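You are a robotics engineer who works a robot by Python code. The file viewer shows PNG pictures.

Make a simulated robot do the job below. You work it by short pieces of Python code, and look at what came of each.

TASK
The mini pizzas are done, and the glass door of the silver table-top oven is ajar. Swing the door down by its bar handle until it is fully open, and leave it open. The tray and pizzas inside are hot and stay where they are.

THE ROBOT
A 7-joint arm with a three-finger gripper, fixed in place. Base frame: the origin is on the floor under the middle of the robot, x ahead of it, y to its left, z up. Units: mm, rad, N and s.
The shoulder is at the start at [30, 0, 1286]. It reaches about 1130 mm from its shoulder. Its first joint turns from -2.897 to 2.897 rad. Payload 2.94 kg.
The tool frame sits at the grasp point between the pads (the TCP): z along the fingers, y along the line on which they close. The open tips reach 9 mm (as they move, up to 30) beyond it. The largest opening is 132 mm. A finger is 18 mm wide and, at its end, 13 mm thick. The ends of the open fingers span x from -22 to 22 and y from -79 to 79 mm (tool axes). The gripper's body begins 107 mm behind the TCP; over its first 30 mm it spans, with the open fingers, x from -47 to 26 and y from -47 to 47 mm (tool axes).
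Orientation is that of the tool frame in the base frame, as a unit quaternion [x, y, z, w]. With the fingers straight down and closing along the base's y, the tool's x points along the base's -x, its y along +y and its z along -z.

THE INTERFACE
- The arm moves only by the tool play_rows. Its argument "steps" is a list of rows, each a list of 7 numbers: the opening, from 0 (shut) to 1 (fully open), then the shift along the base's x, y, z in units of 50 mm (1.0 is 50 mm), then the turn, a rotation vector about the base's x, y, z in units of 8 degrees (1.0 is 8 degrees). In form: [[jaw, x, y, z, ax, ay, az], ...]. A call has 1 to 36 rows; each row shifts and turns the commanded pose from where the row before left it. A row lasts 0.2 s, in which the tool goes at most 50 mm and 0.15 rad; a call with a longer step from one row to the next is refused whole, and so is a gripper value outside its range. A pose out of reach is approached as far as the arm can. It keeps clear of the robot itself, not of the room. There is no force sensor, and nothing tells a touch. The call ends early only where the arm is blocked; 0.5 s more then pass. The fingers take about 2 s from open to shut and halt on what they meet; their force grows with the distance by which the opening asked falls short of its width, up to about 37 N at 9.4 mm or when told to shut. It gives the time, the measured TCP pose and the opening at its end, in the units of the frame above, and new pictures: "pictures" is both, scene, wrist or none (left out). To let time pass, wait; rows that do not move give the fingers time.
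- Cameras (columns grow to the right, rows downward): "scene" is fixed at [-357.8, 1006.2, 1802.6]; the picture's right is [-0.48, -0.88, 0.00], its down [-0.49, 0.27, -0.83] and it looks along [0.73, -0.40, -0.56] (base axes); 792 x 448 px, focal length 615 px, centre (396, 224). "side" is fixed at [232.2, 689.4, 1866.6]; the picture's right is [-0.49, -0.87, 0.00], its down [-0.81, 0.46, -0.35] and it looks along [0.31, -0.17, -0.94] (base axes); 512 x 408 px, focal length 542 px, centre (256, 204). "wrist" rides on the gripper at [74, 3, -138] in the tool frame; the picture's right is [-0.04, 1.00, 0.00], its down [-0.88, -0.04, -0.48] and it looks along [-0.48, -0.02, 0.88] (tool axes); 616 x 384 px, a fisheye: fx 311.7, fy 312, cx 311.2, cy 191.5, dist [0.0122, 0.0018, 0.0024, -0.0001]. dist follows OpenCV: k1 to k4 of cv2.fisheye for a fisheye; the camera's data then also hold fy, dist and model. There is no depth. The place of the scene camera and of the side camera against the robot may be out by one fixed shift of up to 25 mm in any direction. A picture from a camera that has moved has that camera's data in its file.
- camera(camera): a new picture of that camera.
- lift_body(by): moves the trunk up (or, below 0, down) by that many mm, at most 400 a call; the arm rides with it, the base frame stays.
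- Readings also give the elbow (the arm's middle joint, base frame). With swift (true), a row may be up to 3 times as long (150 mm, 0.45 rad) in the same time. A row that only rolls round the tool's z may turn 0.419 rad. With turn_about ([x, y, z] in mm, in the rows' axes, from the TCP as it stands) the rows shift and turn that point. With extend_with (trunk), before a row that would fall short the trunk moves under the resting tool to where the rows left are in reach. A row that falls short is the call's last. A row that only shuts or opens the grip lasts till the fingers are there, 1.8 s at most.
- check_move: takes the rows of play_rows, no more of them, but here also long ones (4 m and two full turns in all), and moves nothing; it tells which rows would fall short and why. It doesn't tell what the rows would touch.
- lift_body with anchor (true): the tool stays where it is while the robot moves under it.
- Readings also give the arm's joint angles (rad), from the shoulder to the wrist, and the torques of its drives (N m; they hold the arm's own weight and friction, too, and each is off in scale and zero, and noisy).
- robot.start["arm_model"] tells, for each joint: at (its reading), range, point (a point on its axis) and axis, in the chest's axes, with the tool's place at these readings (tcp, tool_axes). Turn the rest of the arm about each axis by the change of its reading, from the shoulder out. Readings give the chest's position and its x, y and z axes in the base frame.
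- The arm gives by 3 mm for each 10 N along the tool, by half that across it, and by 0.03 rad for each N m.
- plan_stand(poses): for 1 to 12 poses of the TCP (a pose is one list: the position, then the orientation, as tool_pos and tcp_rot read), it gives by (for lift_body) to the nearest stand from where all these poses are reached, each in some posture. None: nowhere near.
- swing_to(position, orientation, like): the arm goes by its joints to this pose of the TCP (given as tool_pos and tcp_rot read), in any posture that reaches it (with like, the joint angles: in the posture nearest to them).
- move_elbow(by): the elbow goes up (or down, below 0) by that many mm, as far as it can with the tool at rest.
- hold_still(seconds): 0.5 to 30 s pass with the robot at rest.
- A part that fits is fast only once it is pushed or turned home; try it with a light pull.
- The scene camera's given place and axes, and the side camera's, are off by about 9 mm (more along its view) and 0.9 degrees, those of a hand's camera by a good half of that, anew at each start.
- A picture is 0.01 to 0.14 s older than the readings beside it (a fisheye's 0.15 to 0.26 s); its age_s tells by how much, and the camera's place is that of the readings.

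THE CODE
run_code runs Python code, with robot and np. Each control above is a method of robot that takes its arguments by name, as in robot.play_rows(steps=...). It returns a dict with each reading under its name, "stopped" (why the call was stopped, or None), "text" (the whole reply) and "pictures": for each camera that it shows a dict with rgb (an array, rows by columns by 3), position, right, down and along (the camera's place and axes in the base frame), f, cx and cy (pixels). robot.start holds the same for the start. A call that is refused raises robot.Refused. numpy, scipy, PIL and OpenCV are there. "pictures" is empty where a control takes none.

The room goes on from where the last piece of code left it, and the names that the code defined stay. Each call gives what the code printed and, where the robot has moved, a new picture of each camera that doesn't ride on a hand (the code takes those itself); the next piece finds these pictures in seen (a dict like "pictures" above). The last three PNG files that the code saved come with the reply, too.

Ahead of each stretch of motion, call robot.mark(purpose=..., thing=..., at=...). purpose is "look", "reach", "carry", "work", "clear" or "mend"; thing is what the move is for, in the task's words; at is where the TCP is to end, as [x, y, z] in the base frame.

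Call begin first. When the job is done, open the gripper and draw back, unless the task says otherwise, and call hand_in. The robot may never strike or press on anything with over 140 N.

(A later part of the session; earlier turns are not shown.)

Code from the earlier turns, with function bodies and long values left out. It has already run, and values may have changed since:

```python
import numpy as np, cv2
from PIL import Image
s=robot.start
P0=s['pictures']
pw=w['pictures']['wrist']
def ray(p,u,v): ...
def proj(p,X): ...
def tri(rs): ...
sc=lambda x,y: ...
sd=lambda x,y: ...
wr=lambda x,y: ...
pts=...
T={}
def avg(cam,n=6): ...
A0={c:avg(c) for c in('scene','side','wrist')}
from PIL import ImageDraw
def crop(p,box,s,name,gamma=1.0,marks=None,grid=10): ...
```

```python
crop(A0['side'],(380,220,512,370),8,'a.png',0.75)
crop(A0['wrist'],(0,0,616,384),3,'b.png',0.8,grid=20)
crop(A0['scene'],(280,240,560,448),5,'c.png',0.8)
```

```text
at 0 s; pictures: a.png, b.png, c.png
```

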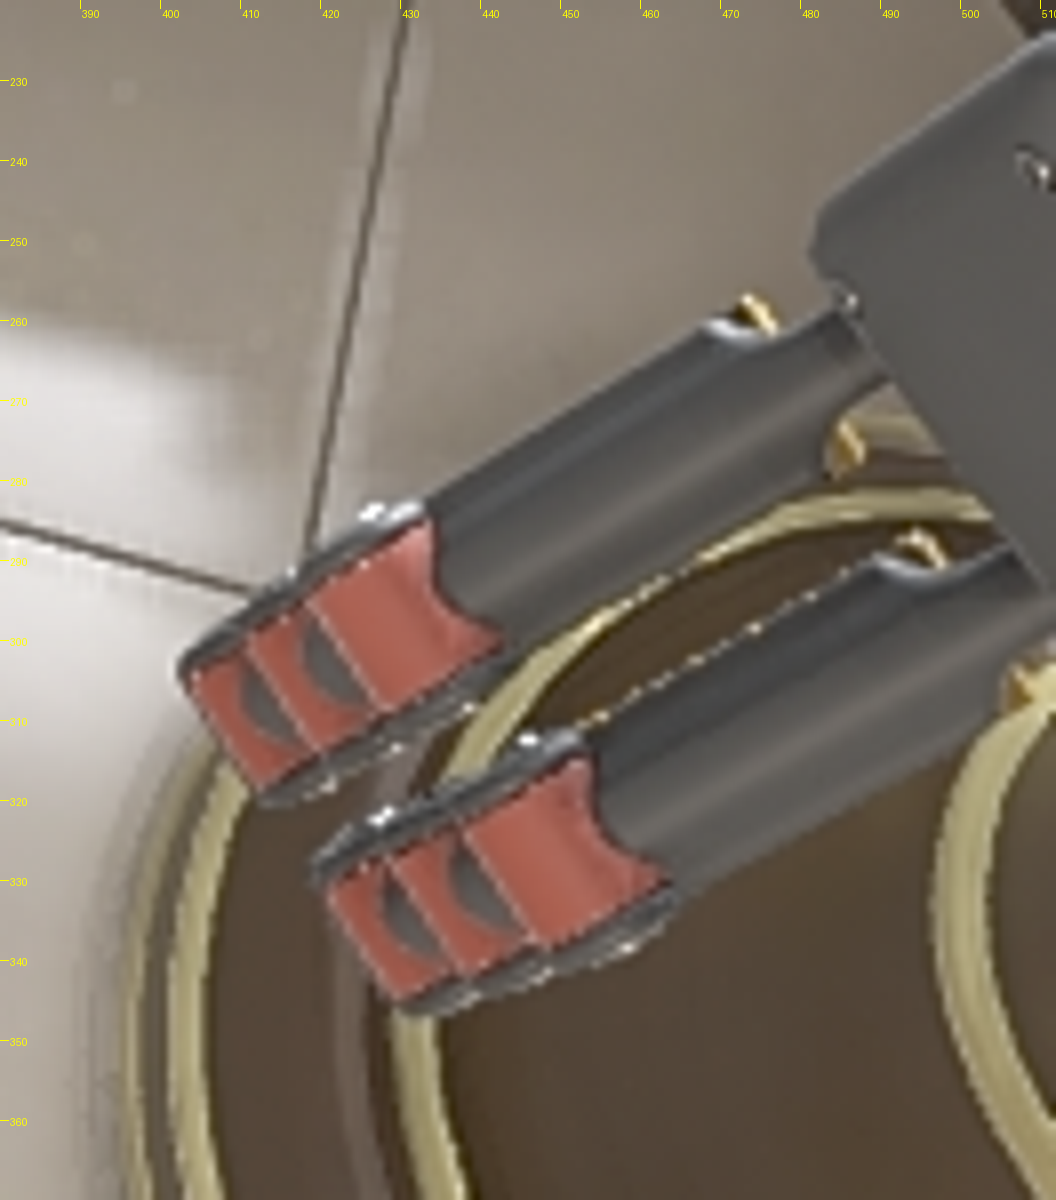

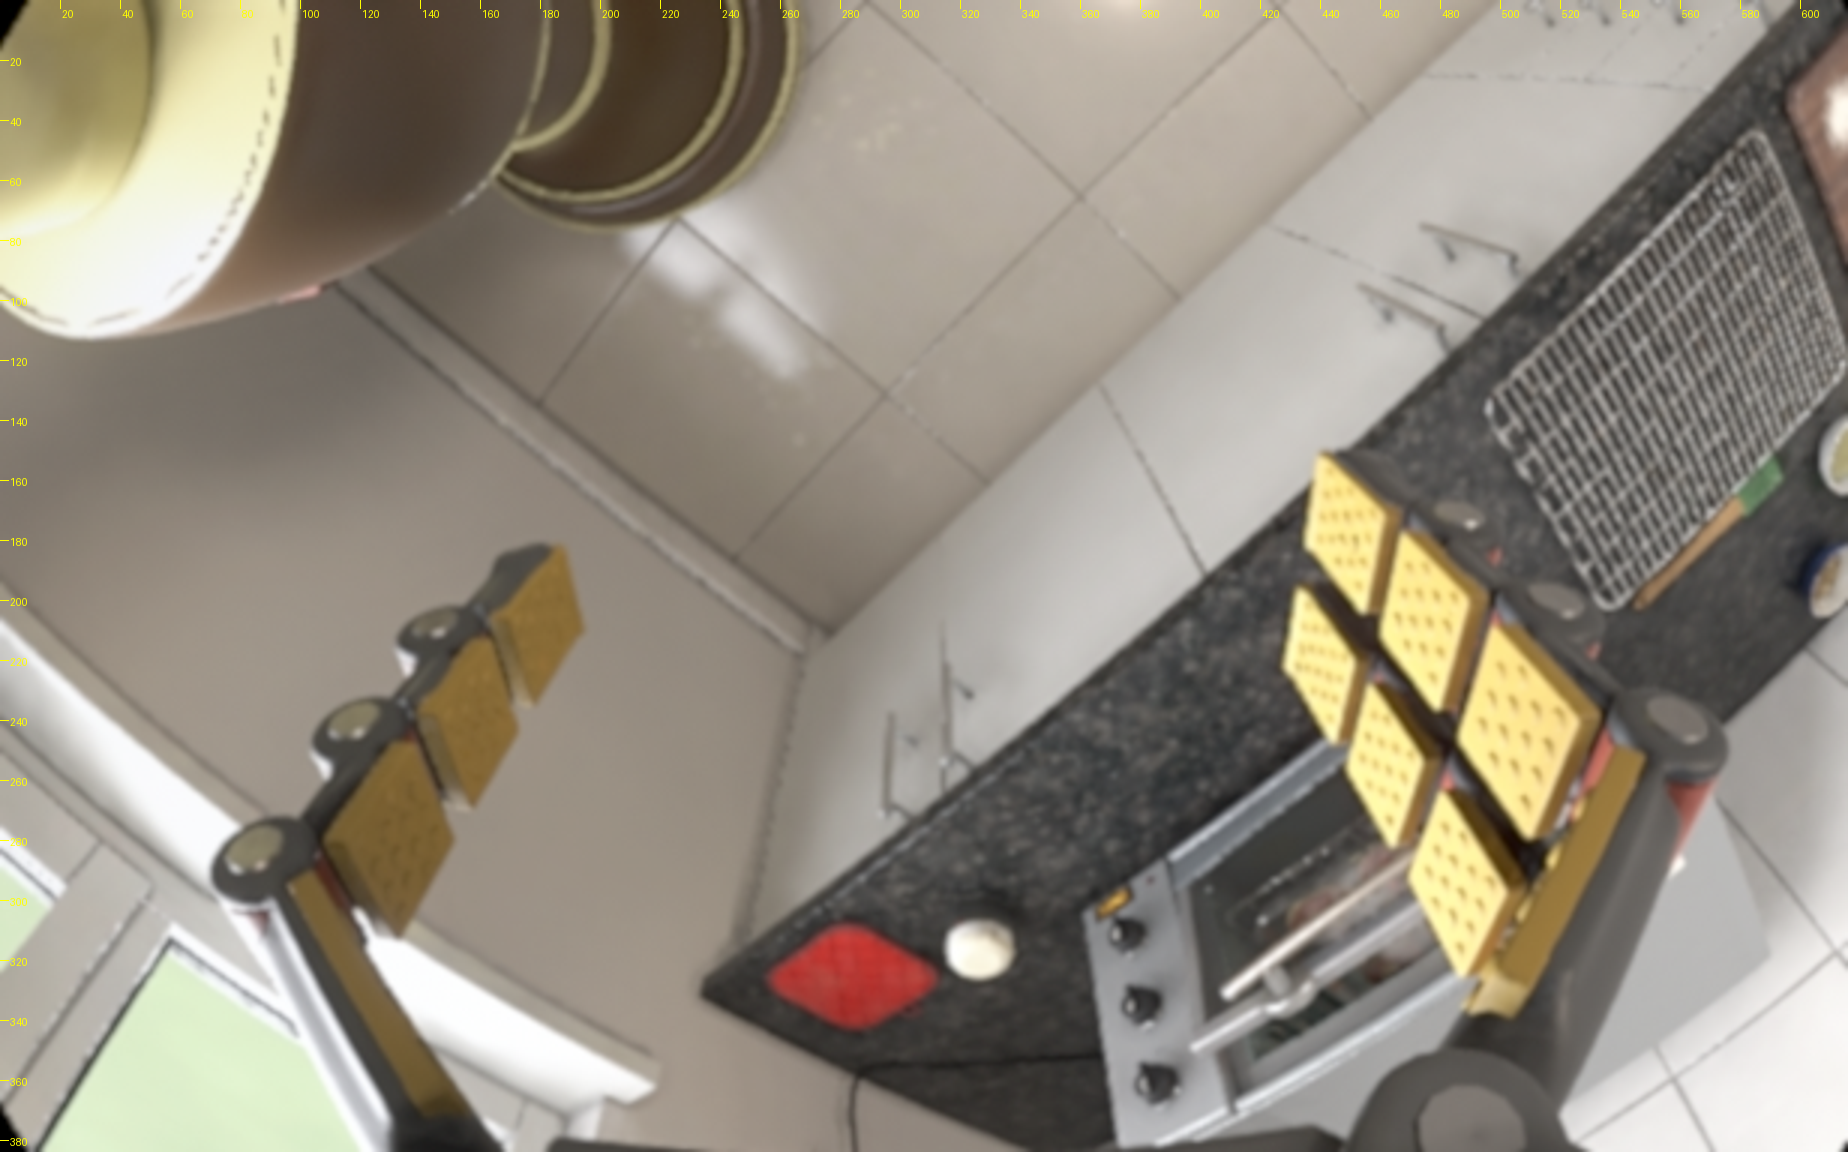

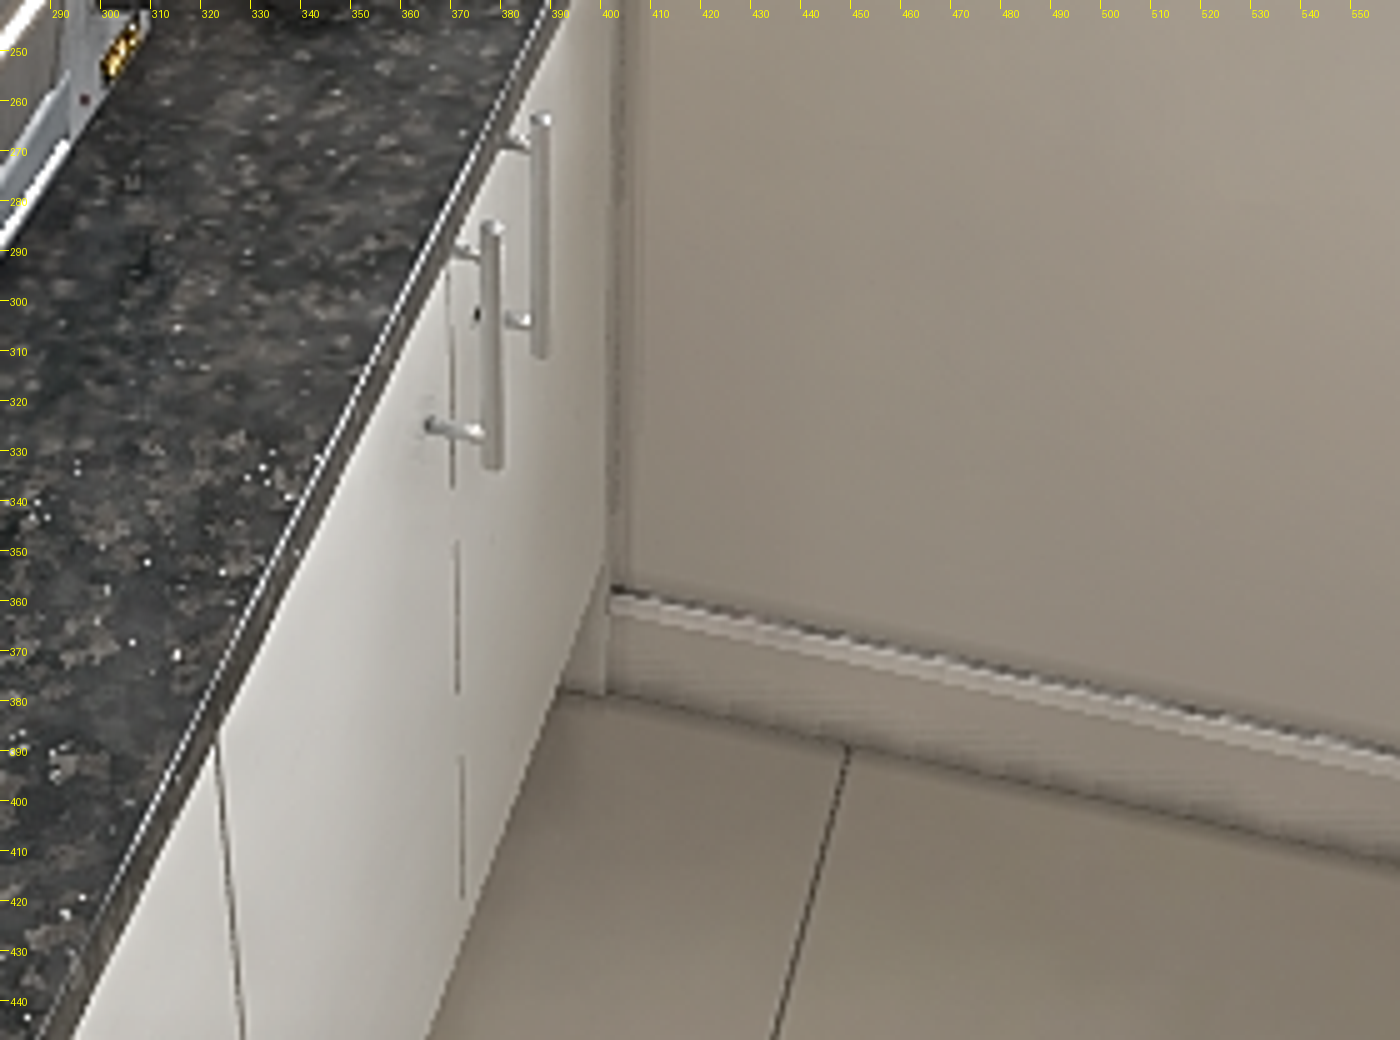

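```python
from scipy.spatial.transform import Rotation as Rot
from scipy.optimize import least_squares
tool0=(np.array(s['tool_pos']),Rot.from_quat(s['tcp_rot']).as_matrix())
views={'S':(A0['scene'],None),'D':(A0['side'],None),'W0':(A0['wrist'],tool0)}
obs={
'h_near':{'S':(240.6,291.0),'D':(75.8,292.8)},
'h_far':{'S':(306.6,205.3),'D':(147.7,119.7),'W0':(408,331.6)},
'd_topnear':{'S':(207.8,304.6),'D':(38,322)},
'd_topfar':{'S':(300,188.6),'D':(137.8,83.7),'W0':(397.4,349.6)},
'd_botnear':{'S':(210.3,395),'D':(68.7,336.1)},
'd_botfar':{'S':(292.9,269),'W0':(390,286)},
'o_topfar':{'S':(300.3,149.9),'D':(132.7,10.5)},
'panel_tl':{'S':(282.6,170.7),'D':(110.3,62),'W0':(412.4,369.4)},
'timer':{'S':(342.9,217.4),'D':(199.5,61.3),'W0':(326,320)},
'led':{'S':(296.9,259.9),'W0':(383.6,293.2)},
'c1t':{'S':(388,264),'D':(257.7,105),'W0':(295,271)},
'c2t':{'S':(378.2,285.6),'D':(246.3,140),'W0':(315.2,254)},
'c1b':{'S':(388.2,311),'D':(257.5,140),'W0':(297,238)},
'c2b':{'S':(378.5,333),'D':(247.8,172),'W0':(315.5,221.5)},
'ccorner':{'S':(417.7,183.6),'W0':(234,331.6)},
'loop':{'S':(344.3,201),'D':(201.3,11.3),'W0':(304,336)},
'f0':{'S':(450,389),'D':(317,155.5),'W0':(245,186)},
'f1':{'D':(290,261),'W0':(296.3,132)},
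'f2':{'D':(416.9,295.9),'W0':(226,72.7)},
'f3':{'D':(255,391),'W0':(361,65.7)},
'f4':{'D':(437,187),'W0':(180,134.3)},
'j1':{'S':(505.1,154.7),'W0':(558.3,239.3),'D':(457,338)},
'j2':{'S':(503.3,172),'W0':(519,200)},
'j3':{'S':(502,188.9),'W0':(486,171.7)},
't1':{'S':(589.1,125.3),'W0':(84.3,282.7)},
't2':{'S':(585.6,142),'W0':(117.7,240)},
't3':{'S':(581.4,158),'W0':(144.3,208)},
}
known=[((9,-66,9),'W0',(187.7,182)),((-9,-66,9),'W0',(195,210)),((22,66,9),'W0',(440.7,151)),((4,66,9),'W0',(434.7,182.7)),((-4,66,9),'W0',(432.3,195.7)),((-22,66,9),'W0',(427.3,221.7)),((9,-66,9),'S',(573.1,176.7)),((-9,-66,9),'S',(564.6,171.1))]
known=[(tool0[0]+tool0[1]@np.array(a),v,uv) for a,v,uv in known]
def corr(p,tool,x):
    q=dict(p)
    dt,dr=x[:3],x[3:6]
    if tool is not None: dt=tool[1]@dt; dr=tool[1]@dr
    R=Rot.from_rotvec(dr).as_matrix()
    q['position']=p['position']+dt
    for k in('right','down','along'): q[k]=R@p[k]
    return q
def cams(x):
    return {n:corr(p,t,x[{'S':0,'D':6,'W':12}[n[0]]:][:6]) for n,(p,t) in views.items()}
def solve(extra=None,verbose=True):
    names=list(obs)
    X0=[tri([ray(views[v][0],*uv) for v,uv in obs[n].items()])[0] for n in names]
    def res(x,pr=False):
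        C=cams(x); X=dict(zip(names,x[21:].reshape(-1,3))); r=[]
        for n in names:
            for v,uv in obs[n].items():
                e=proj(C[v],X[n])-uv; r+=list(e/0.8)
                if pr and np.linalg.norm(e)>1.3: print('  res',n,v,e)
        for Y,v,uv in known:
            e=proj(C[v],Y)-uv; r+=list(e/2.0)
            if pr: print('  known',v,e)
        sh=x[18:21]
        r+=list(sh/12)+list((x[0:3]-sh)/6)+list((x[6:9]-sh)/6)+list(x[3:6]/0.01)+list(x[9:12]/0.01)+list(x[12:15]/3.5)+list(x[15:18]/0.006)
        for a,b in(('h_near','h_far'),('d_topnear','d_topfar'),('d_botnear','d_botfar'),('c1t','c2t'),('c1b','c2b'),('o_topfar','panel_tl'),('j1','t1'),('j2','t2'),('j3','t3')): r.append((X[a][2]-X[b][2])/1.)
        for a,b in(('c1t','c1b'),('c2t','c2b'),('j1','j2'),('j2','j3'),('t1','t2'),('t2','t3')): r+=list((X[a][:2]-X[b][:2])/1.)
        for a,b in(('j1','t1'),('j2','t2'),('j3','t3')): r.append(((X[a][1]+X[b][1])/2-tool0[0][1])/1.)
        for n in('f0','f1','f2','f3','f4'): r.append(X[n][2]/2.)
        if extra: r+=extra(X,C)
        return np.array(r)
    x0=np.r_[np.zeros(21),np.ravel(X0)]
    o=least_squares(res,x0,x_scale=np.r_[np.tile([1,1,1,.001,.001,.001],3),np.ones(len(x0)-18)],loss='soft_l1')
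    x=o.x; X=dict(zip(names,x[21:].reshape(-1,3)))
    if verbose:
        res(x,True); print('cost',o.cost)
        for i in(0,6,12): print(x[i:i+3],np.degrees(x[i+3:i+6]))
        for n in names: print(n,X[n])
    return x,X,cams(x)
xc,X,C=solve()
```

```text
res panel_tl W0 [-2.6 -0. ]
  known W0 [ 0.2 -0.3]
  known W0 [-0.2  0.4]
  known W0 [-1.5 -0.5]
  known W0 [-0.  -0.7]
  known W0 [ 0.3 -0.7]
  known W0 [0.5 0.7]
  known S [-1.1 -0.6]
  known S [-0.9 -0.1]
cost 14.627473718446588
[-5.  14.4 -0.9] [-0.2  0.3 -0.5]
[-10.7  11.7  -7.2] [ 0.2 -0.2  0.4]
[ 2.4 -0.6  4.4] [ 0.1  0.  -0.3]
h_near [ 478.6  850.2 1110.4]
h_far [ 679.2  645.  1110.5]
d_topnear [ 465.5  909.8 1114. ]
d_topfar [ 744.5  632.  1113.8]
d_botnear [491.7 936.9 880.2]
d_botfar [775.2 659.1 880.4]
o_topfar [ 847.9  585.5 1151.7]
panel_tl [ 774.   657.5 1151.9]
timer [870.  479.  916.3]
led [790.3 641.2 892.2]
c1t [790.2 387.9 784.3]
c2t [724.1 453.2 784.3]
c1b [790.2 387.9 614.8]
c2b [724.  453.5 614.8]
ccorner [1007.9  166.2  860.9]
loop [1026.5  402.8  860.7]
f0 [898.5  68.1  -0.1]
f1 [597.5 367.2   0.1]
f2 [277.5  47.2  -0. ]
f3 [277.6 686.2   0.1]
f4 [ 573.6 -250.8   -0. ]
j1 [ 192.   541.1 1427. ]
j2 [ 192.1  540.8 1401. ]
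j3 [ 192.6  539.9 1374.4]
t1 [ 205.4  380.4 1427.2]
t2 [ 205.7  380.8 1400.8]
t3 [ 206.   381.1 1374.5]
at 0 s; pictures: none, as the robot has not moved
```

```python
def frame(X):
    u=(X['d_topfar']-X['d_topnear'])+(X['d_botfar']-X['d_botnear'])+0.7*(X['h_far']-X['h_near']); u[2]=0; u/=np.linalg.norm(u)
    n=np.array([u[1],-u[0],0]); return u,n
u,n=frame(X); ez=np.array([0,0,1.])
print(u*1000,n*1000,np.degrees(np.arctan2(u[1],u[0])))
L=lambda P:np.array([P@u,P@n,P[2]])
G=lambda l:l[0]*u+l[1]*n+l[2]*ez
for k in('h_near','h_far','d_topnear','d_topfar','d_botnear','d_botfar','o_topfar','panel_tl','led','timer','ccorner','c1t','c2t'): print(k,L(X[k]))
def onplane(c,uv,N,d):
    o,r=ray(c,*uv); return o+r*(d-o@N)/(r@N)
un=X['d_botnear']@u
for nm,uv in(('pin',(204.3,389.2)),('botin',(201.8,393.5)),('botout',(210.3,396)),('topin',(203.3,304)),('topout',(212,305.5)),('oven top front',(178.5,288)),('oven bot front',(200,396))):
    print(nm,L(onplane(C['S'],uv,u,un)))
for uv in((322-0.5-6,385+3),(370,280),(390,240)): print('edge',L(onplane(C['S'],uv,ez,860)))
for uv in((150,408),(190,305),(228,214),(256,98)): print('edgeD',L(onplane(C['D'],uv,ez,860)))
im=A0['side']['rgb'].astype(float)
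for y in(150,170,190,205,220,240,260): 
    xs=np.arange(80,150); print(y,[(int(x),int(im[y,x,0]),int(im[y,x,0]-im[y,x,2])) for x in xs if im[y,x,0]-im[y,x,2]>12 and x>(140-(y-120)*0.42)])
crop(A0['side'],(60,100,180,310),7,'a.png',0.8)
crop(A0['scene'],(200,190,320,310),9,'b.png',0.9)
```

```text
[ 709.  -705.2    0. ] [-705.2 -709.     0. ] -44.84665183642964
h_near [-260.3 -940.3 1110.4]
h_far [  26.7 -936.3 1110.5]
d_topnear [-311.6 -973.4 1114. ]
d_topfar [  82.1 -973.1 1113.8]
d_botnear [ -312.1 -1011.    880.2]
d_botfar [   84.8 -1014.    880.4]
o_topfar [  188.2 -1013.1  1151.7]
panel_tl [   85.1 -1012.   1151.9]
led [  108.1 -1011.9   892.2]
timer [ 279.  -953.1  916.3]
ccorner [ 597.4 -828.6  860.9]
c1t [ 286.7 -832.3  784.3]
c2t [ 193.7 -832.   784.3]
pin [ -312.1 -1021.4   892.2]
botin [ -312.1 -1029.5   877.6]
botout [ -312.1 -1011.8   876.2]
topin [-312.1 -981.3 1114.3]
topout [-312.1 -965.1 1114.9]
oven top front [ -312.1 -1022.5  1139.6]
oven bot front [ -312.1 -1035.    868.8]
edge [-227.2 -833.2  860. ]
edge [ 120.  -830.2  860. ]
edge [ 292.7 -829.2  860. ]
edgeD [-386.1 -835.6  860. ]
edgeD [-198.4 -824.7  860. ]
edgeD [  -8.8 -808.7  860. ]
edgeD [ 258.7 -827.1  860. ]
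150 [(136, 104, 20), (137, 110, 24), (138, 127, 24), (139, 203, 19), (142, 169, 18), (143, 123, 19), (144, 41, 14)]
170 [(130, 98, 17), (131, 105, 22), (132, 131, 24), (133, 212, 20), (135, 250, 17), (136, 139, 20), (137, 109, 18)]
190 [(122, 92, 14), (123, 102, 21), (124, 112, 25), (125, 140, 27), (126, 210, 26), (127, 255, 20), (128, 216, 25), (129, 134, 25), (130, 113, 19)]
205 [(116, 99, 14), (117, 108, 21), (118, 117, 25), (119, 137, 27), (120, 192, 29), (121, 236, 29), (122, 205, 28), (123, 137, 27), (124, 116, 22), (125, 55, 15)]
220 [(110, 99, 16), (111, 109, 23), (112, 121, 27), (113, 152, 28), (114, 191, 29), (115, 205, 28), (116, 160, 28), (117, 122, 27), (118, 123, 22), (119, 41, 13)]
240 [(101, 107, 20), (102, 118, 26), (103, 137, 29), (104, 165, 29), (105, 184, 29), (106, 173, 29), (107, 141, 29), (108, 118, 26), (109, 106, 21), (110, 45, 13)]
260 [(89, 98, 14), (90, 106, 20), (91, 113, 24), (92, 122, 27), (93, 138, 28), (94, 158, 28), (95, 166, 28), (96, 146, 27), (97, 120, 25), (98, 109, 22), (99, 103, 17)]
at 0 s; pictures: a.png, b.png
```

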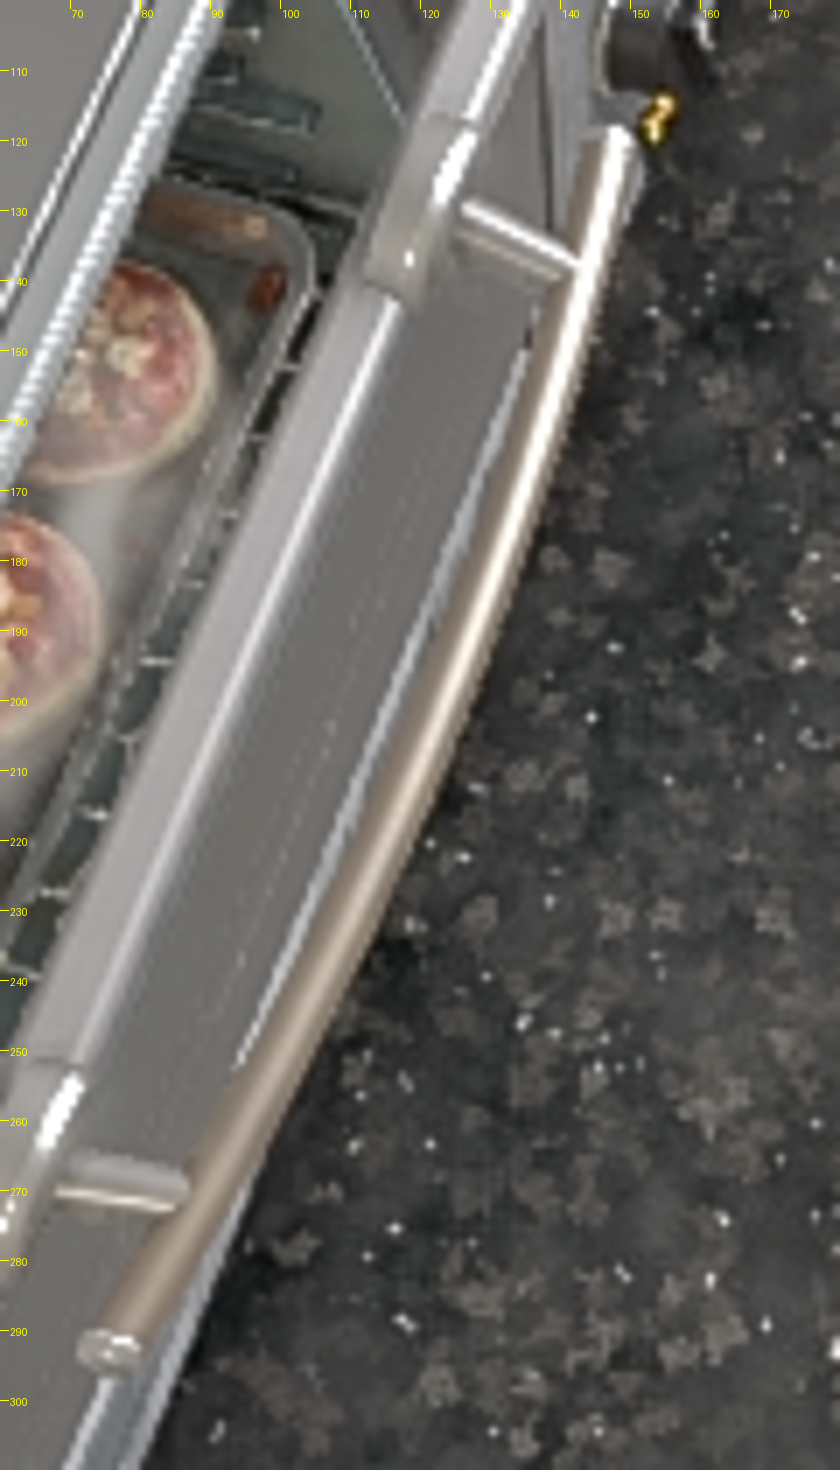

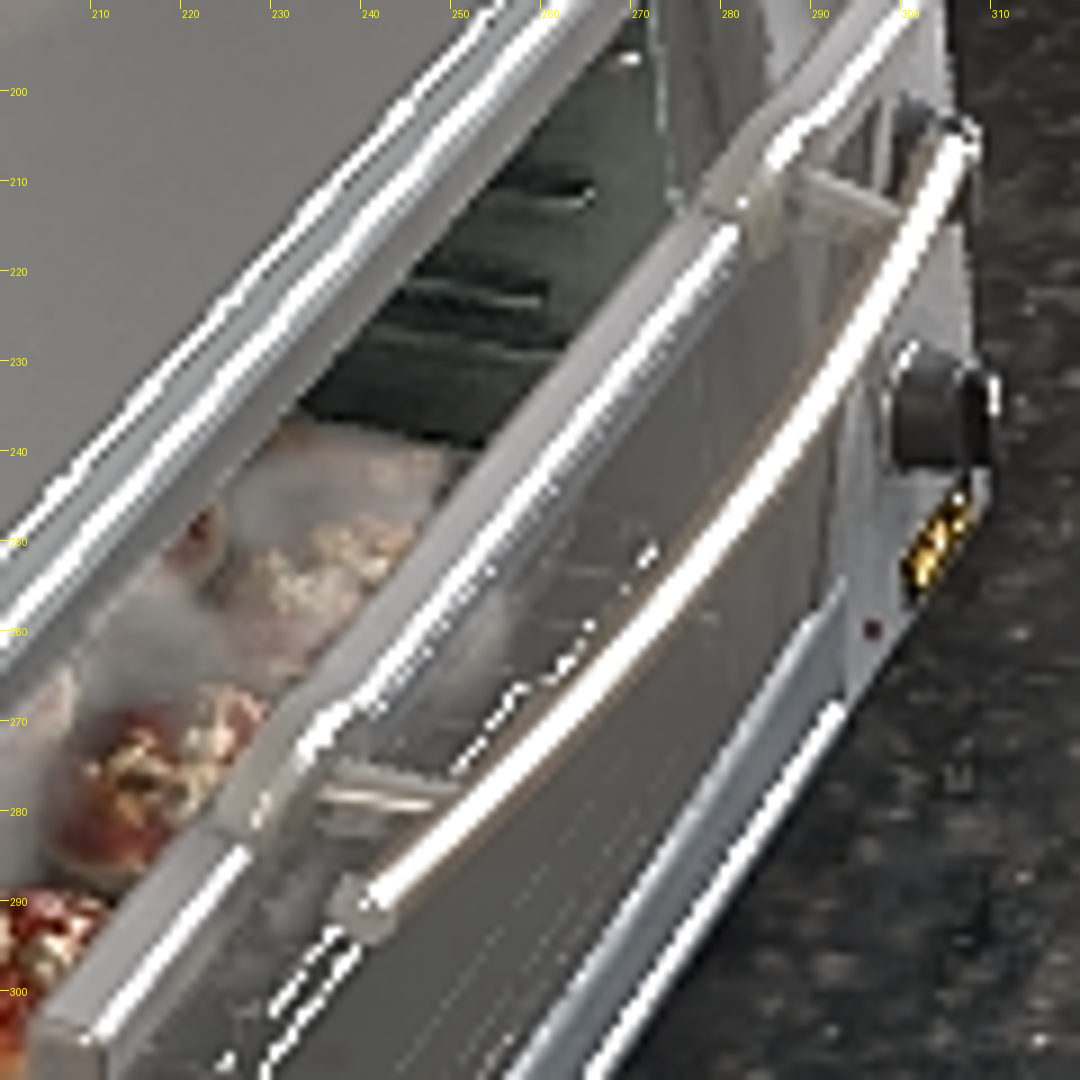

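```python
th0=np.radians(12.2)
dup=np.sin(th0)*n+np.cos(th0)*ez; dn=np.cos(th0)*n-np.sin(th0)*ez
hm=(X['h_far']+X['h_near'])/2
for uv in((140,150.5),(134,170.5),(126.8,190.5),(120.8,205.5),(114.6,220.5),(105.4,240.5),(94.6,260.5)):
    print(L(onplane(C['D'],uv,dup,hm@dup)))
for uv in((279,250.3),(270,262),(287.5,239.5)):
    print('S',L(onplane(C['S'],uv,dup,hm@dup)))
H=G([-116,-1021.4,892]); B=G([-116,-920,1106.5])
print('bar in door frame',(B-H)@dup,(B-H)@dn,np.linalg.norm(B-H),B,H)
def Rtool(phi,flip=False):
    # phi: tilt from straight down toward the oven
    z=-np.cos(phi)*ez-np.sin(phi)*n
    x=-u if not flip else u
    y=np.cross(z,x)
    return np.c_[x,y,z]
def barat(th,H=H,B=B):
    a=(B-H)@dup;b=(B-H)@dn
    return H+a*(np.sin(th)*n+np.cos(th)*ez)+b*(np.cos(th)*n-np.sin(th)*ez)
print(Rtool(0.3)*100)
for t in(12.2,30,45,60,75,90): print(t,L(barat(np.radians(t))))
def rows_between(p0,R0,p1,R1,jaw):
    return [jaw,*((p1-p0)/50),*(Rot.from_matrix(R1@R0.T).as_rotvec()/np.radians(8))]
for ph0,ph1 in((15,90),(25,90),(30,100),(35,90)):
    p,R=tool0; rows=[]
    R1=Rtool(np.radians(ph0)); q=B-R1[:,2]*90
    rows.append(rows_between(p,R,q,R1,.35)); rows.append(rows_between(q,R1,B,R1,.35)); p,R=B,R1
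    for f in np.linspace(0,1,9)[1:]:
        q=barat(th0+f*(np.pi/2-th0)); R1=Rtool(np.radians(ph0+f*(ph1-ph0)))
        rows.append(rows_between(p,R,q,R1,.2)); p,R=q,R1
    rows.append(rows_between(p,R,p+n*90,R,.3))
    r=robot.check_move(steps=[[float(a) for a in w] for w in rows]); print(ph0,ph1,r['text'])
```

```text
[ -27.6 -930.7 1108.8]
[ -61.7 -928.1 1108.2]
[ -95.4 -927.1 1108. ]
[-120.4 -927.2 1108.1]
[-145.  -927.6 1108.1]
[-177.4 -929.3 1108.5]
[-209.6 -932.9 1109.3]
S [-131.1 -926.9 1108. ]
S [-169.2 -927.7 1108.2]
S [ -93.9 -925.9 1107.8]
bar in door frame 231.084043684944 53.78080284092939 237.2597943183801 [ 566.6  734.1 1106.5] [638.1 806.  892. ]
[[-70.9  67.4  20.8]
 [ 70.5  67.7  21. ]
 [ -0.   29.6 -95.5]]
12.2 [-116.  -920.  1106.5]
30 [-116.  -859.3 1065.2]
45 [-116.  -820.  1017.4]
60 [-116.  -794.4  961. ]
75 [-116.  -784.3  899.9]
90 [-116.  -790.3  838.2]
15 90 would fall short: row 6, 7, 8, 9, 10, 11 (row 6: joint 3, 7 at its end (1 is at the shoulder); short by 10.0 mm and 0.052 rad; another posture of the arm reaches the last pose; with extend_with the robot looks for a place from which the rows are in reach)
25 90 would fall short: row 6, 7, 8, 9, 10, 11 (row 6: joint 3, 7 at its end (1 is at the shoulder); short by 29.0 mm and 0.105 rad; another posture of the arm reaches the last pose; with extend_with the robot looks for a place from which the rows are in reach)
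30 100 would fall short: row 5, 6, 7, 8, 9, 10, 11 (row 5: joint 3, 7 at its end (1 is at the shoulder); short by 12.0 mm and 0.052 rad; another posture of the arm reaches the last pose; with extend_with the robot looks for a place from which the rows are in reach)
35 90 would fall short: row 5, 6, 7, 8, 9, 10, 11 (row 5: joint 3, 7 at its end (1 is at the shoulder); short by 11.0 mm and 0.035 rad; another posture of the arm reaches the last pose; with extend_with the robot looks for a place from which the rows are in reach)
at 0 s; pictures: scene, side
```

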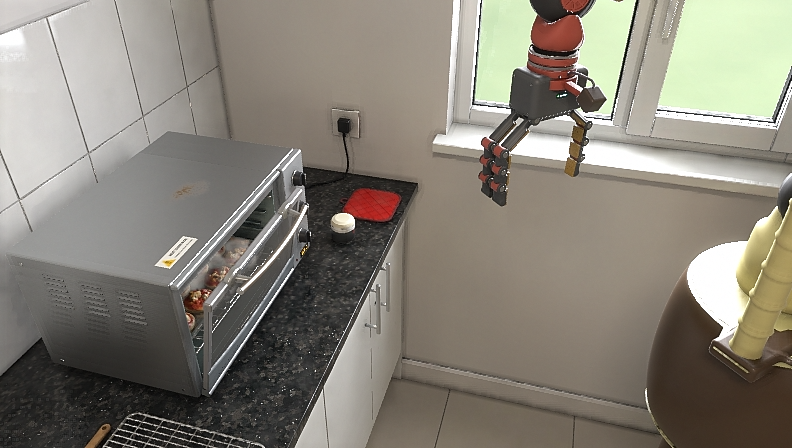

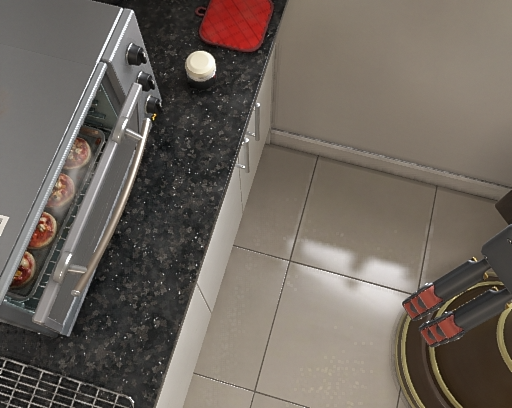

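```python
am=s['arm_model']; q0=np.array(am['at']); PT=np.array(am['point']); AX=np.array(am['axis']); RG=np.array(am['range'])
Cp=np.array(s['chest position']); Ca=np.array(s['chest axes']).T
def fk(q,dz=0):
    R=np.eye(3);t=np.zeros(3);P=[]
    for i in range(7):
        P.append(R@PT[i]+t)
        Ri=Rot.from_rotvec(AX[i]/np.linalg.norm(AX[i])*(q[i]-q0[i])).as_matrix()
        t=t+R@(PT[i]-Ri@PT[i]); R=R@Ri
    p=R@np.array(am['tcp'])+t; Rt=R@np.array(am['tool_axes']).T
    o=Cp+[0,0,dz]
    return Ca@p+o,Ca@Rt,[Ca@a+o for a in P]
print(fk(q0)[0],tool0[0])
off=tool0[0]-fk(q0)[0]
def ik(p,R,q,dz=0):
    qi=q.copy()
    def f(x):
        a,b,_=fk(x,dz)
        return np.r_[(a-p),300*Rot.from_matrix(b@R.T).as_rotvec(),1.0*(x-qi)]
    o=least_squares(f,np.clip(q,RG[:,0]+1e-3,RG[:,1]-1e-3),bounds=(RG[:,0],RG[:,1]))
    return o.x,np.linalg.norm(o.fun[:6])
def Rg(phi,gam): return Rtool(phi)@Rot.from_rotvec([0,gam,0]).as_matrix()
H=G([-116,-1021.4,892]); B=G([-116,-927,1108])
np.set_printoptions(precision=2,suppress=True)
DEP=14
def path(ph0,ph1,gam,N=18,thend=90):
    out=[]
    for f in np.linspace(0,1,N+1):
        R1=Rg(np.radians(ph0+f*(ph1-ph0)),np.radians(gam)); q=barat(th0+f*(np.radians(thend)-th0),H,B)-DEP*R1[:,2]
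        out.append((q,R1))
    return out
for gam in(6,8,10):
    print('gam',gam); q=q0.copy()
    for p,R in path(20,95,gam,12):
        q,e=ik(p,R,q); print(q,round(e,1))
for gam in(5,6,7,8,9,10,11):
    pa=path(20,95,gam); p,R=tool0; rows=[]
    pa=[(pa[0][0]-pa[0][1][:,2]*90,pa[0][1])]+pa+[(pa[-1][0]-pa[-1][1][:,2]*90,pa[-1][1])]
    for q,R1 in pa:
        rows.append([float(a) for a in rows_between(p,R,q,R1,.3)]); p,R=q,R1
    r=robot.check_move(steps=rows); print(gam,r['text'])
print(r.keys())
```

```text
[ 213.1  454.7 1358.4] [ 215.1  460.7 1356.4]
gam 6
[-0.92  1.01  0.15  0.71  0.07  0.91  1.65] 0.0
[-0.93  0.81  0.3   0.94  0.07  0.62  1.64] 0.0
[-0.94  0.68  0.41  1.11  0.06  0.37  1.64] 0.0
[-0.95  0.6   0.5   1.23  0.02  0.13  1.68] 0.0
[-0.96  0.57  0.54  1.35  0.16 -0.11  1.53] 0.0
[-0.97  0.55  0.62  1.4   0.12 -0.33  1.57] 0.0
[-0.98  0.57  0.69  1.42  0.11 -0.55  1.58] 0.0
[-0.99  0.61  0.76  1.41  0.11 -0.76  1.58] 0.0
[-1.    0.69  0.81  1.37  0.11 -0.95  1.58] 0.0
[-1.    0.79  0.85  1.29  0.12 -1.12  1.57] 0.0
[-1.01  0.92  0.86  1.19  0.12 -1.27  1.56] 0.0
[-1.01  1.06  0.86  1.07  0.12 -1.39  1.55] 0.0
[-1.01  1.23  0.82  0.92  0.11 -1.49  1.54] 0.0
gam 8
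[-0.91  1.01  0.16  0.72  0.12  0.9   1.61] 0.0
[-0.92  0.81  0.3   0.95  0.14  0.62  1.57] 0.0
[-0.93  0.68  0.41  1.11  0.18  0.37  1.52] 0.0
[-0.94  0.56  0.58  1.17  0.32  0.15  1.37] 0.0
[-0.94  0.6   0.48  1.4  -0.22 -0.13  1.9 ] 0.0
[-0.95  0.58  0.56  1.45 -0.03 -0.35  1.7 ] 0.0
[-0.96  0.6   0.63  1.47  0.02 -0.57  1.65] 0.0
[-0.97  0.65  0.69  1.46  0.04 -0.78  1.63] 0.0
[-0.98  0.72  0.75  1.42  0.05 -0.97  1.61] 0.0
[-0.98  0.82  0.78  1.34  0.06 -1.14  1.59] 0.0
[-0.99  0.95  0.8   1.24  0.06 -1.29  1.58] 0.0
[-0.99  1.09  0.79  1.12  0.06 -1.41  1.57] 0.0
[-0.99  1.25  0.76  0.98  0.06 -1.5   1.55] 0.0
gam 10
[-0.9   1.    0.16  0.72  0.17  0.9   1.57] 0.0
[-0.9   0.81  0.3   0.95  0.21  0.62  1.5 ] 0.0
[-0.91  0.67  0.43  1.1   0.29  0.38  1.4 ] 0.0
[-0.92  0.52  0.69  1.09  0.52  0.18  1.17] 0.0
[-0.93  0.27  1.24  0.75  0.72  0.11  0.95] 0.0
[-0.94  0.35  1.04  1.07 -0.24 -0.24  1.9 ] 0.0
[-0.95  0.35  1.14  1.07 -0.1  -0.44  1.74] 0.0
[-0.95  0.39  1.21  1.05 -0.04 -0.63  1.68] 0.0
[-0.96  0.47  1.26  1.   -0.02 -0.82  1.64] 0.0
[-0.96  0.59  1.29  0.91 -0.   -0.98  1.61] 0.0
[-0.97  0.74  1.29  0.81  0.   -1.13  1.59] 0.0
[-0.97  0.91  1.25  0.68  0.01 -1.26  1.57] 0.0
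[-0.97  1.12  1.18  0.55  0.   -1.36  1.55] 0.0
5 would fall short: row 10, 11, 12, 13, 14, 15, 16, 17, 18, 19, 20, 21 (row 10: joint 3, 7 at its end (1 is at the shoulder); short by 7.0 mm and 0.035 rad; another posture of the arm reaches the last pose; with extend_with the robot looks for a place from which the rows are in reach)
6 every row is in reach
7 every row is in reach
8 every row is in reach
9 would fall short: row 10, 11, 12, 13, 14, 15, 16, 17, 18, 19, 20, 21 (row 10: joint 3 at its end (1 is at the shoulder); short by 8.0 mm and 0.035 rad; another posture of the arm reaches the last pose; with extend_with the robot looks for a place from which the rows are in reach)
10 would fall short: row 10, 12, 13, 14, 15, 16, 17, 18, 19, 20, 21 (row 10: joint 3 at its end (1 is at the shoulder); short by 8.0 mm and 0.035 rad; another posture of the arm reaches the last pose; with extend_with the robot looks for a place from which the rows are in reach)
11 would fall short: row 12, 13, 14, 15, 16, 17, 18, 19, 20, 21 (row 12: joint 3, 5 at its end (1 is at the shoulder); short by 10.0 mm and 0.052 rad; another posture of the arm reaches the last pose; with extend_with the robot looks for a place from which the rows are in reach)
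dict_keys(['stopped', 'text', 'would fall short', 'pictures'])
at 0 s; pictures: scene, side
```

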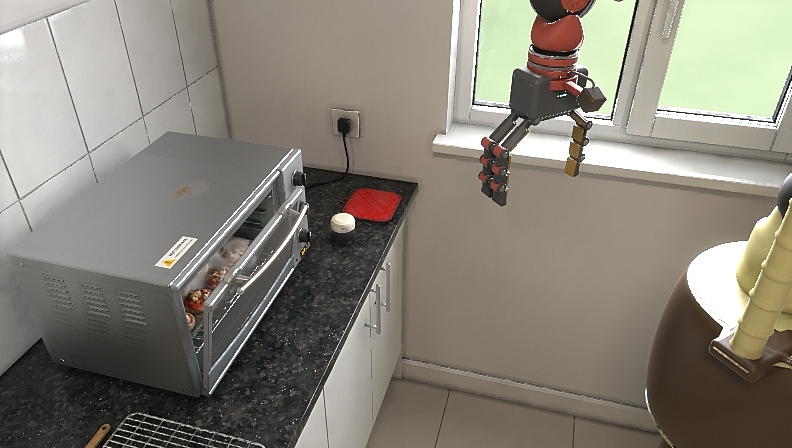

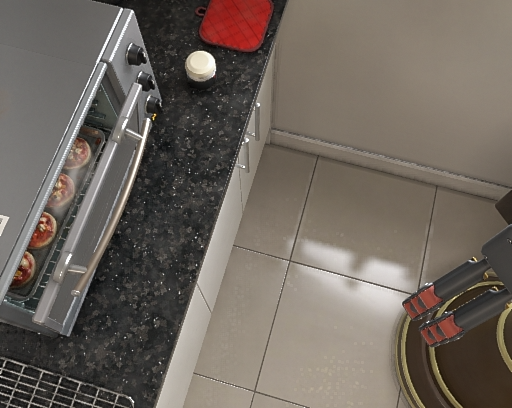

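```python
from scipy.spatial.transform import Slerp
GAM=np.radians(6.7); PH0=np.radians(20)
cmd=[tool0[0].copy(),tool0[1].copy()]
def mkrows(poses,jaws,start=None):
    p,R=start or cmd; rows=[]
    if np.isscalar(jaws): jaws=[jaws]*len(poses)
    for (q,R1),j in zip(poses,jaws):
        rows.append([float(a) for a in rows_between(p,R,q,R1,j)]); p,R=q,R1
    return rows
def pose(r): return np.array(r['tool_pos']),Rot.from_quat(r['tcp_rot']).as_matrix()
log=[]
def go(poses,jaws,pictures='none'):
    rows=mkrows(poses,jaws)
    r=robot.play_rows(steps=rows,pictures=pictures) if pictures!='none' else robot.play_rows(steps=rows)
    cmd[0],cmd[1]=poses[-1][0].copy(),poses[-1][1].copy()
    p,R=pose(r); log.append(r)
    print(r['text']); print('stopped',r['stopped'],'err local',L(p-cmd[0]),'rot',np.degrees(Rot.from_matrix(R@cmd[1].T).as_rotvec()))
    return r
Rgr=Rg(PH0,GAM); pg=B-DEP*Rgr[:,2]; pre=pg-60*Rgr[:,2]
ctl=pre-90*Rgr[:,2]
N=16; sl=Slerp([0,1],Rot.from_matrix([cmd[1],Rgr]))
ts=np.linspace(0,1,N+1)[1:]; ss=0.5*ts+0.5*(3*ts**2-2*ts**3)
poses=[((1-t)**2*cmd[0]+2*t*(1-t)*(0.75*ctl+0.25*cmd[0])+t*t*pre, sl(min(1,t*1.1)).as_matrix()) for t in ss]
jaws=[max(0.25,1-0.75*(i+1)/10) for i in range(N)]
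rows=mkrows(poses,jaws); print(np.array(rows))
ck=robot.check_move(steps=rows); print(ck['text'])
if 'every row' in ck['text']:
    robot.mark(purpose='reach',thing='bar handle of the oven door',at=[float(a) for a in pg])
    r=go(poses,jaws)
    A1={c:avg(c,4) for c in('scene','side','wrist')}; tool1=pose(r)
    crop(A1['wrist'],(0,0,616,384),3,'a.png',0.8,grid=20)
```

```text
[[ 0.93  0.36  0.25 -0.11  0.11 -0.01 -0.22]
 [ 0.85  0.45  0.31 -0.14  0.14 -0.01 -0.28]
 [ 0.78  0.52  0.36 -0.17  0.17 -0.01 -0.33]
 [ 0.7   0.56  0.39 -0.2   0.19 -0.01 -0.38]
 [ 0.62  0.59  0.41 -0.22  0.2  -0.02 -0.41]
 [ 0.55  0.59  0.42 -0.24  0.22 -0.02 -0.44]
 [ 0.47  0.58  0.42 -0.26  0.23 -0.02 -0.45]
 [ 0.4   0.56  0.41 -0.27  0.23 -0.02 -0.46]
 [ 0.32  0.52  0.39 -0.28  0.23 -0.02 -0.46]
 [ 0.25  0.47  0.36 -0.29  0.23 -0.02 -0.45]
 [ 0.25  0.42  0.33 -0.28  0.22 -0.02 -0.44]
 [ 0.25  0.37  0.29 -0.27  0.2  -0.02 -0.41]
 [ 0.25  0.31  0.25 -0.26  0.19 -0.01 -0.38]
 [ 0.25  0.25  0.21 -0.23  0.15 -0.01 -0.29]
 [ 0.25  0.2   0.17 -0.2   0.    0.    0.  ]
 [ 0.25  0.15  0.13 -0.16  0.    0.    0.  ]]
every row is in reach
clock: 4.4
tool_pos: [557.6, 714.1, 1178.9]
tcp_rot: [0.365, 0.913, 0.183, 0.014]
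grip_width: 32.7
joint angles: [-0.911, 0.799, 0.258, 0.803, 0.093, 0.913, 1.628]
joint torques: [-0.33, -36.91, -18.95, -17.78, -0.03, -1.05, -0.28]
elbow: [259.0, 296.3, 1516.8]
joints allow a turn about the tool's z of: [1.222, -4.538]
trunk travel left (down, up): [-350.0, 190.0]
chest position: [5.5, 7.2, 1285.5]
chest axes: [[1.0, 0.0, -0.0044], [0.0, 1.0, -0.006], [0.0044, 0.006, 1.0]]
stopped None err local [-0.89  2.34  1.84] rot [ 0.03 -0.16  0.06]
at 4 s; pictures: scene, side, a.png
```

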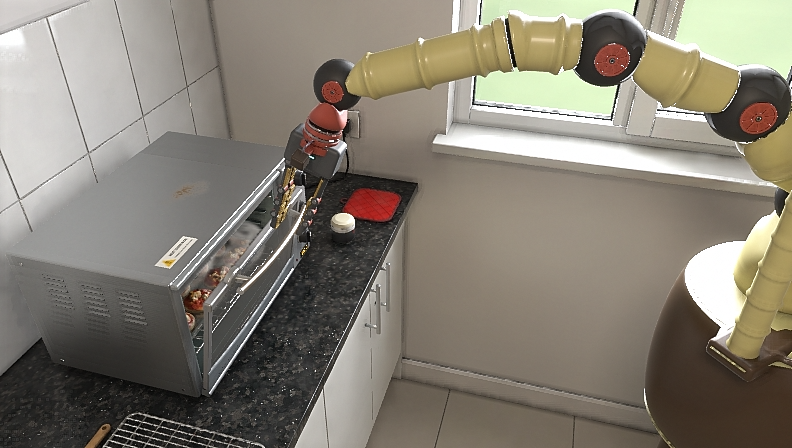

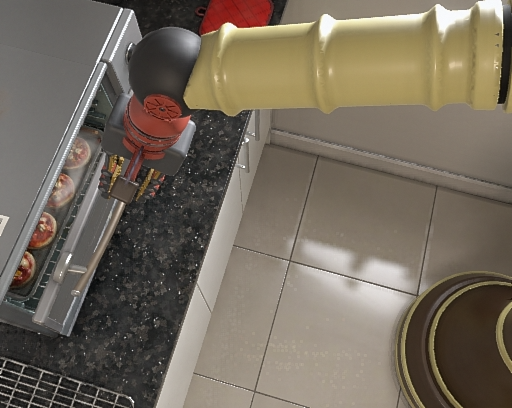

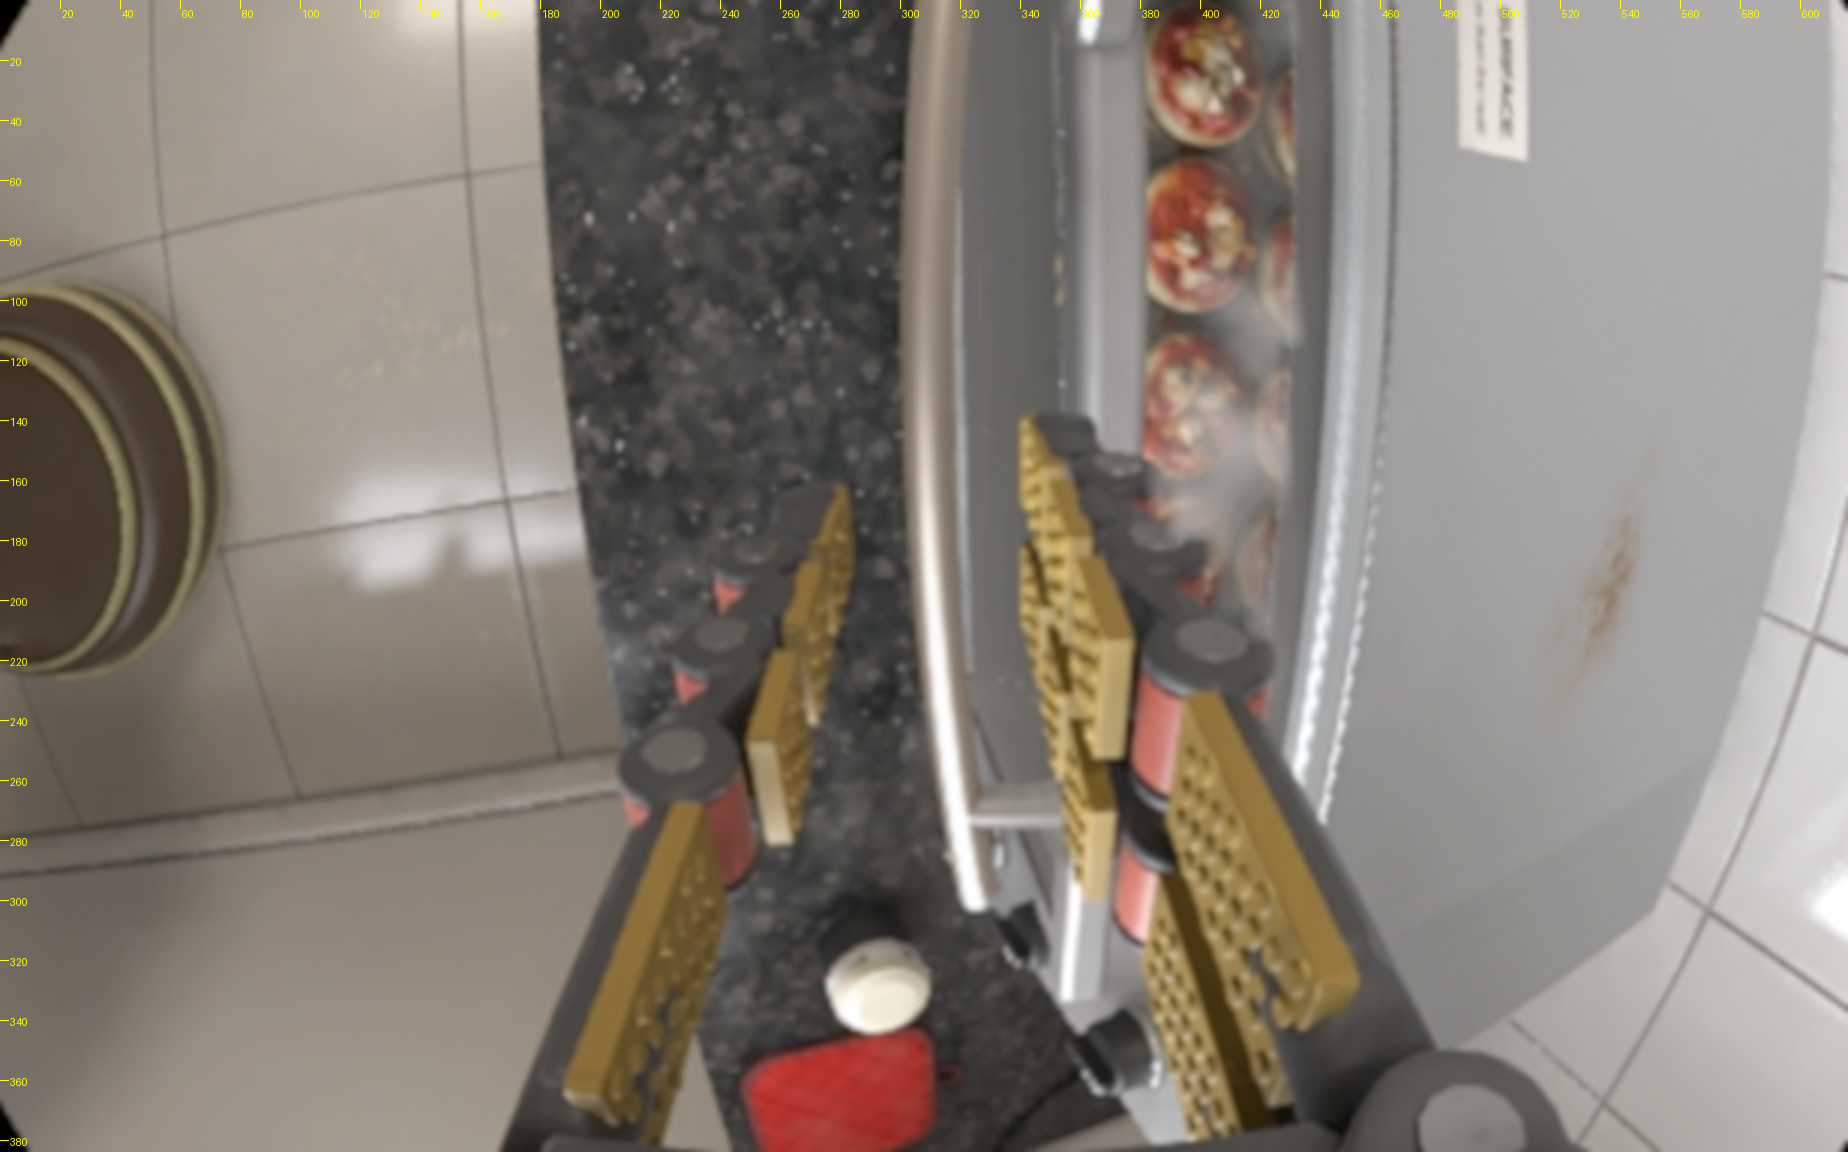

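```python
views['W1']=(A1['wrist'],tool1)
C=cams(xc)
for k in('h_far','d_topfar','timer','loop','f0','f1','f2','f3','f4'): print(k,proj(C['W1'],X[k]))
print('B',proj(C['W1'],B))
for a in((9,-16.35,29),(22,16.35,29),(-22,16.35,29)): print(a,proj(C['W1'],tool1[0]+tool1[1]@np.array(a)),proj(C['S'],tool1[0]+tool1[1]@np.array(a)))
crop(A1['wrist'],(220,110,420,384),5,'a.png',0.8)
crop(A1['scene'],(240,110,360,270),8,'b.png',0.7)
```

```text
h_far [329.46 300.19]
d_topfar [362.93 331.12]
timer [298.34 333.56]
loop [317.93 356.76]
f0 [189.15 252.01]
f1 [170.85 165.88]
f2 [ 75.1  182.46]
f3 [157.41  57.76]
f4 [101.35 264.9 ]
B [314.27 146.53]
(9, -16.35, 29) [282.75 159.81] [295.74 233.01]
(22, 16.35, 29) [340.63 136.01] [277.14 228.68]
(-22, 16.35, 29) [340.3  205.22] [286.17 218.09]
at 4 s; pictures: a.png, b.png
```

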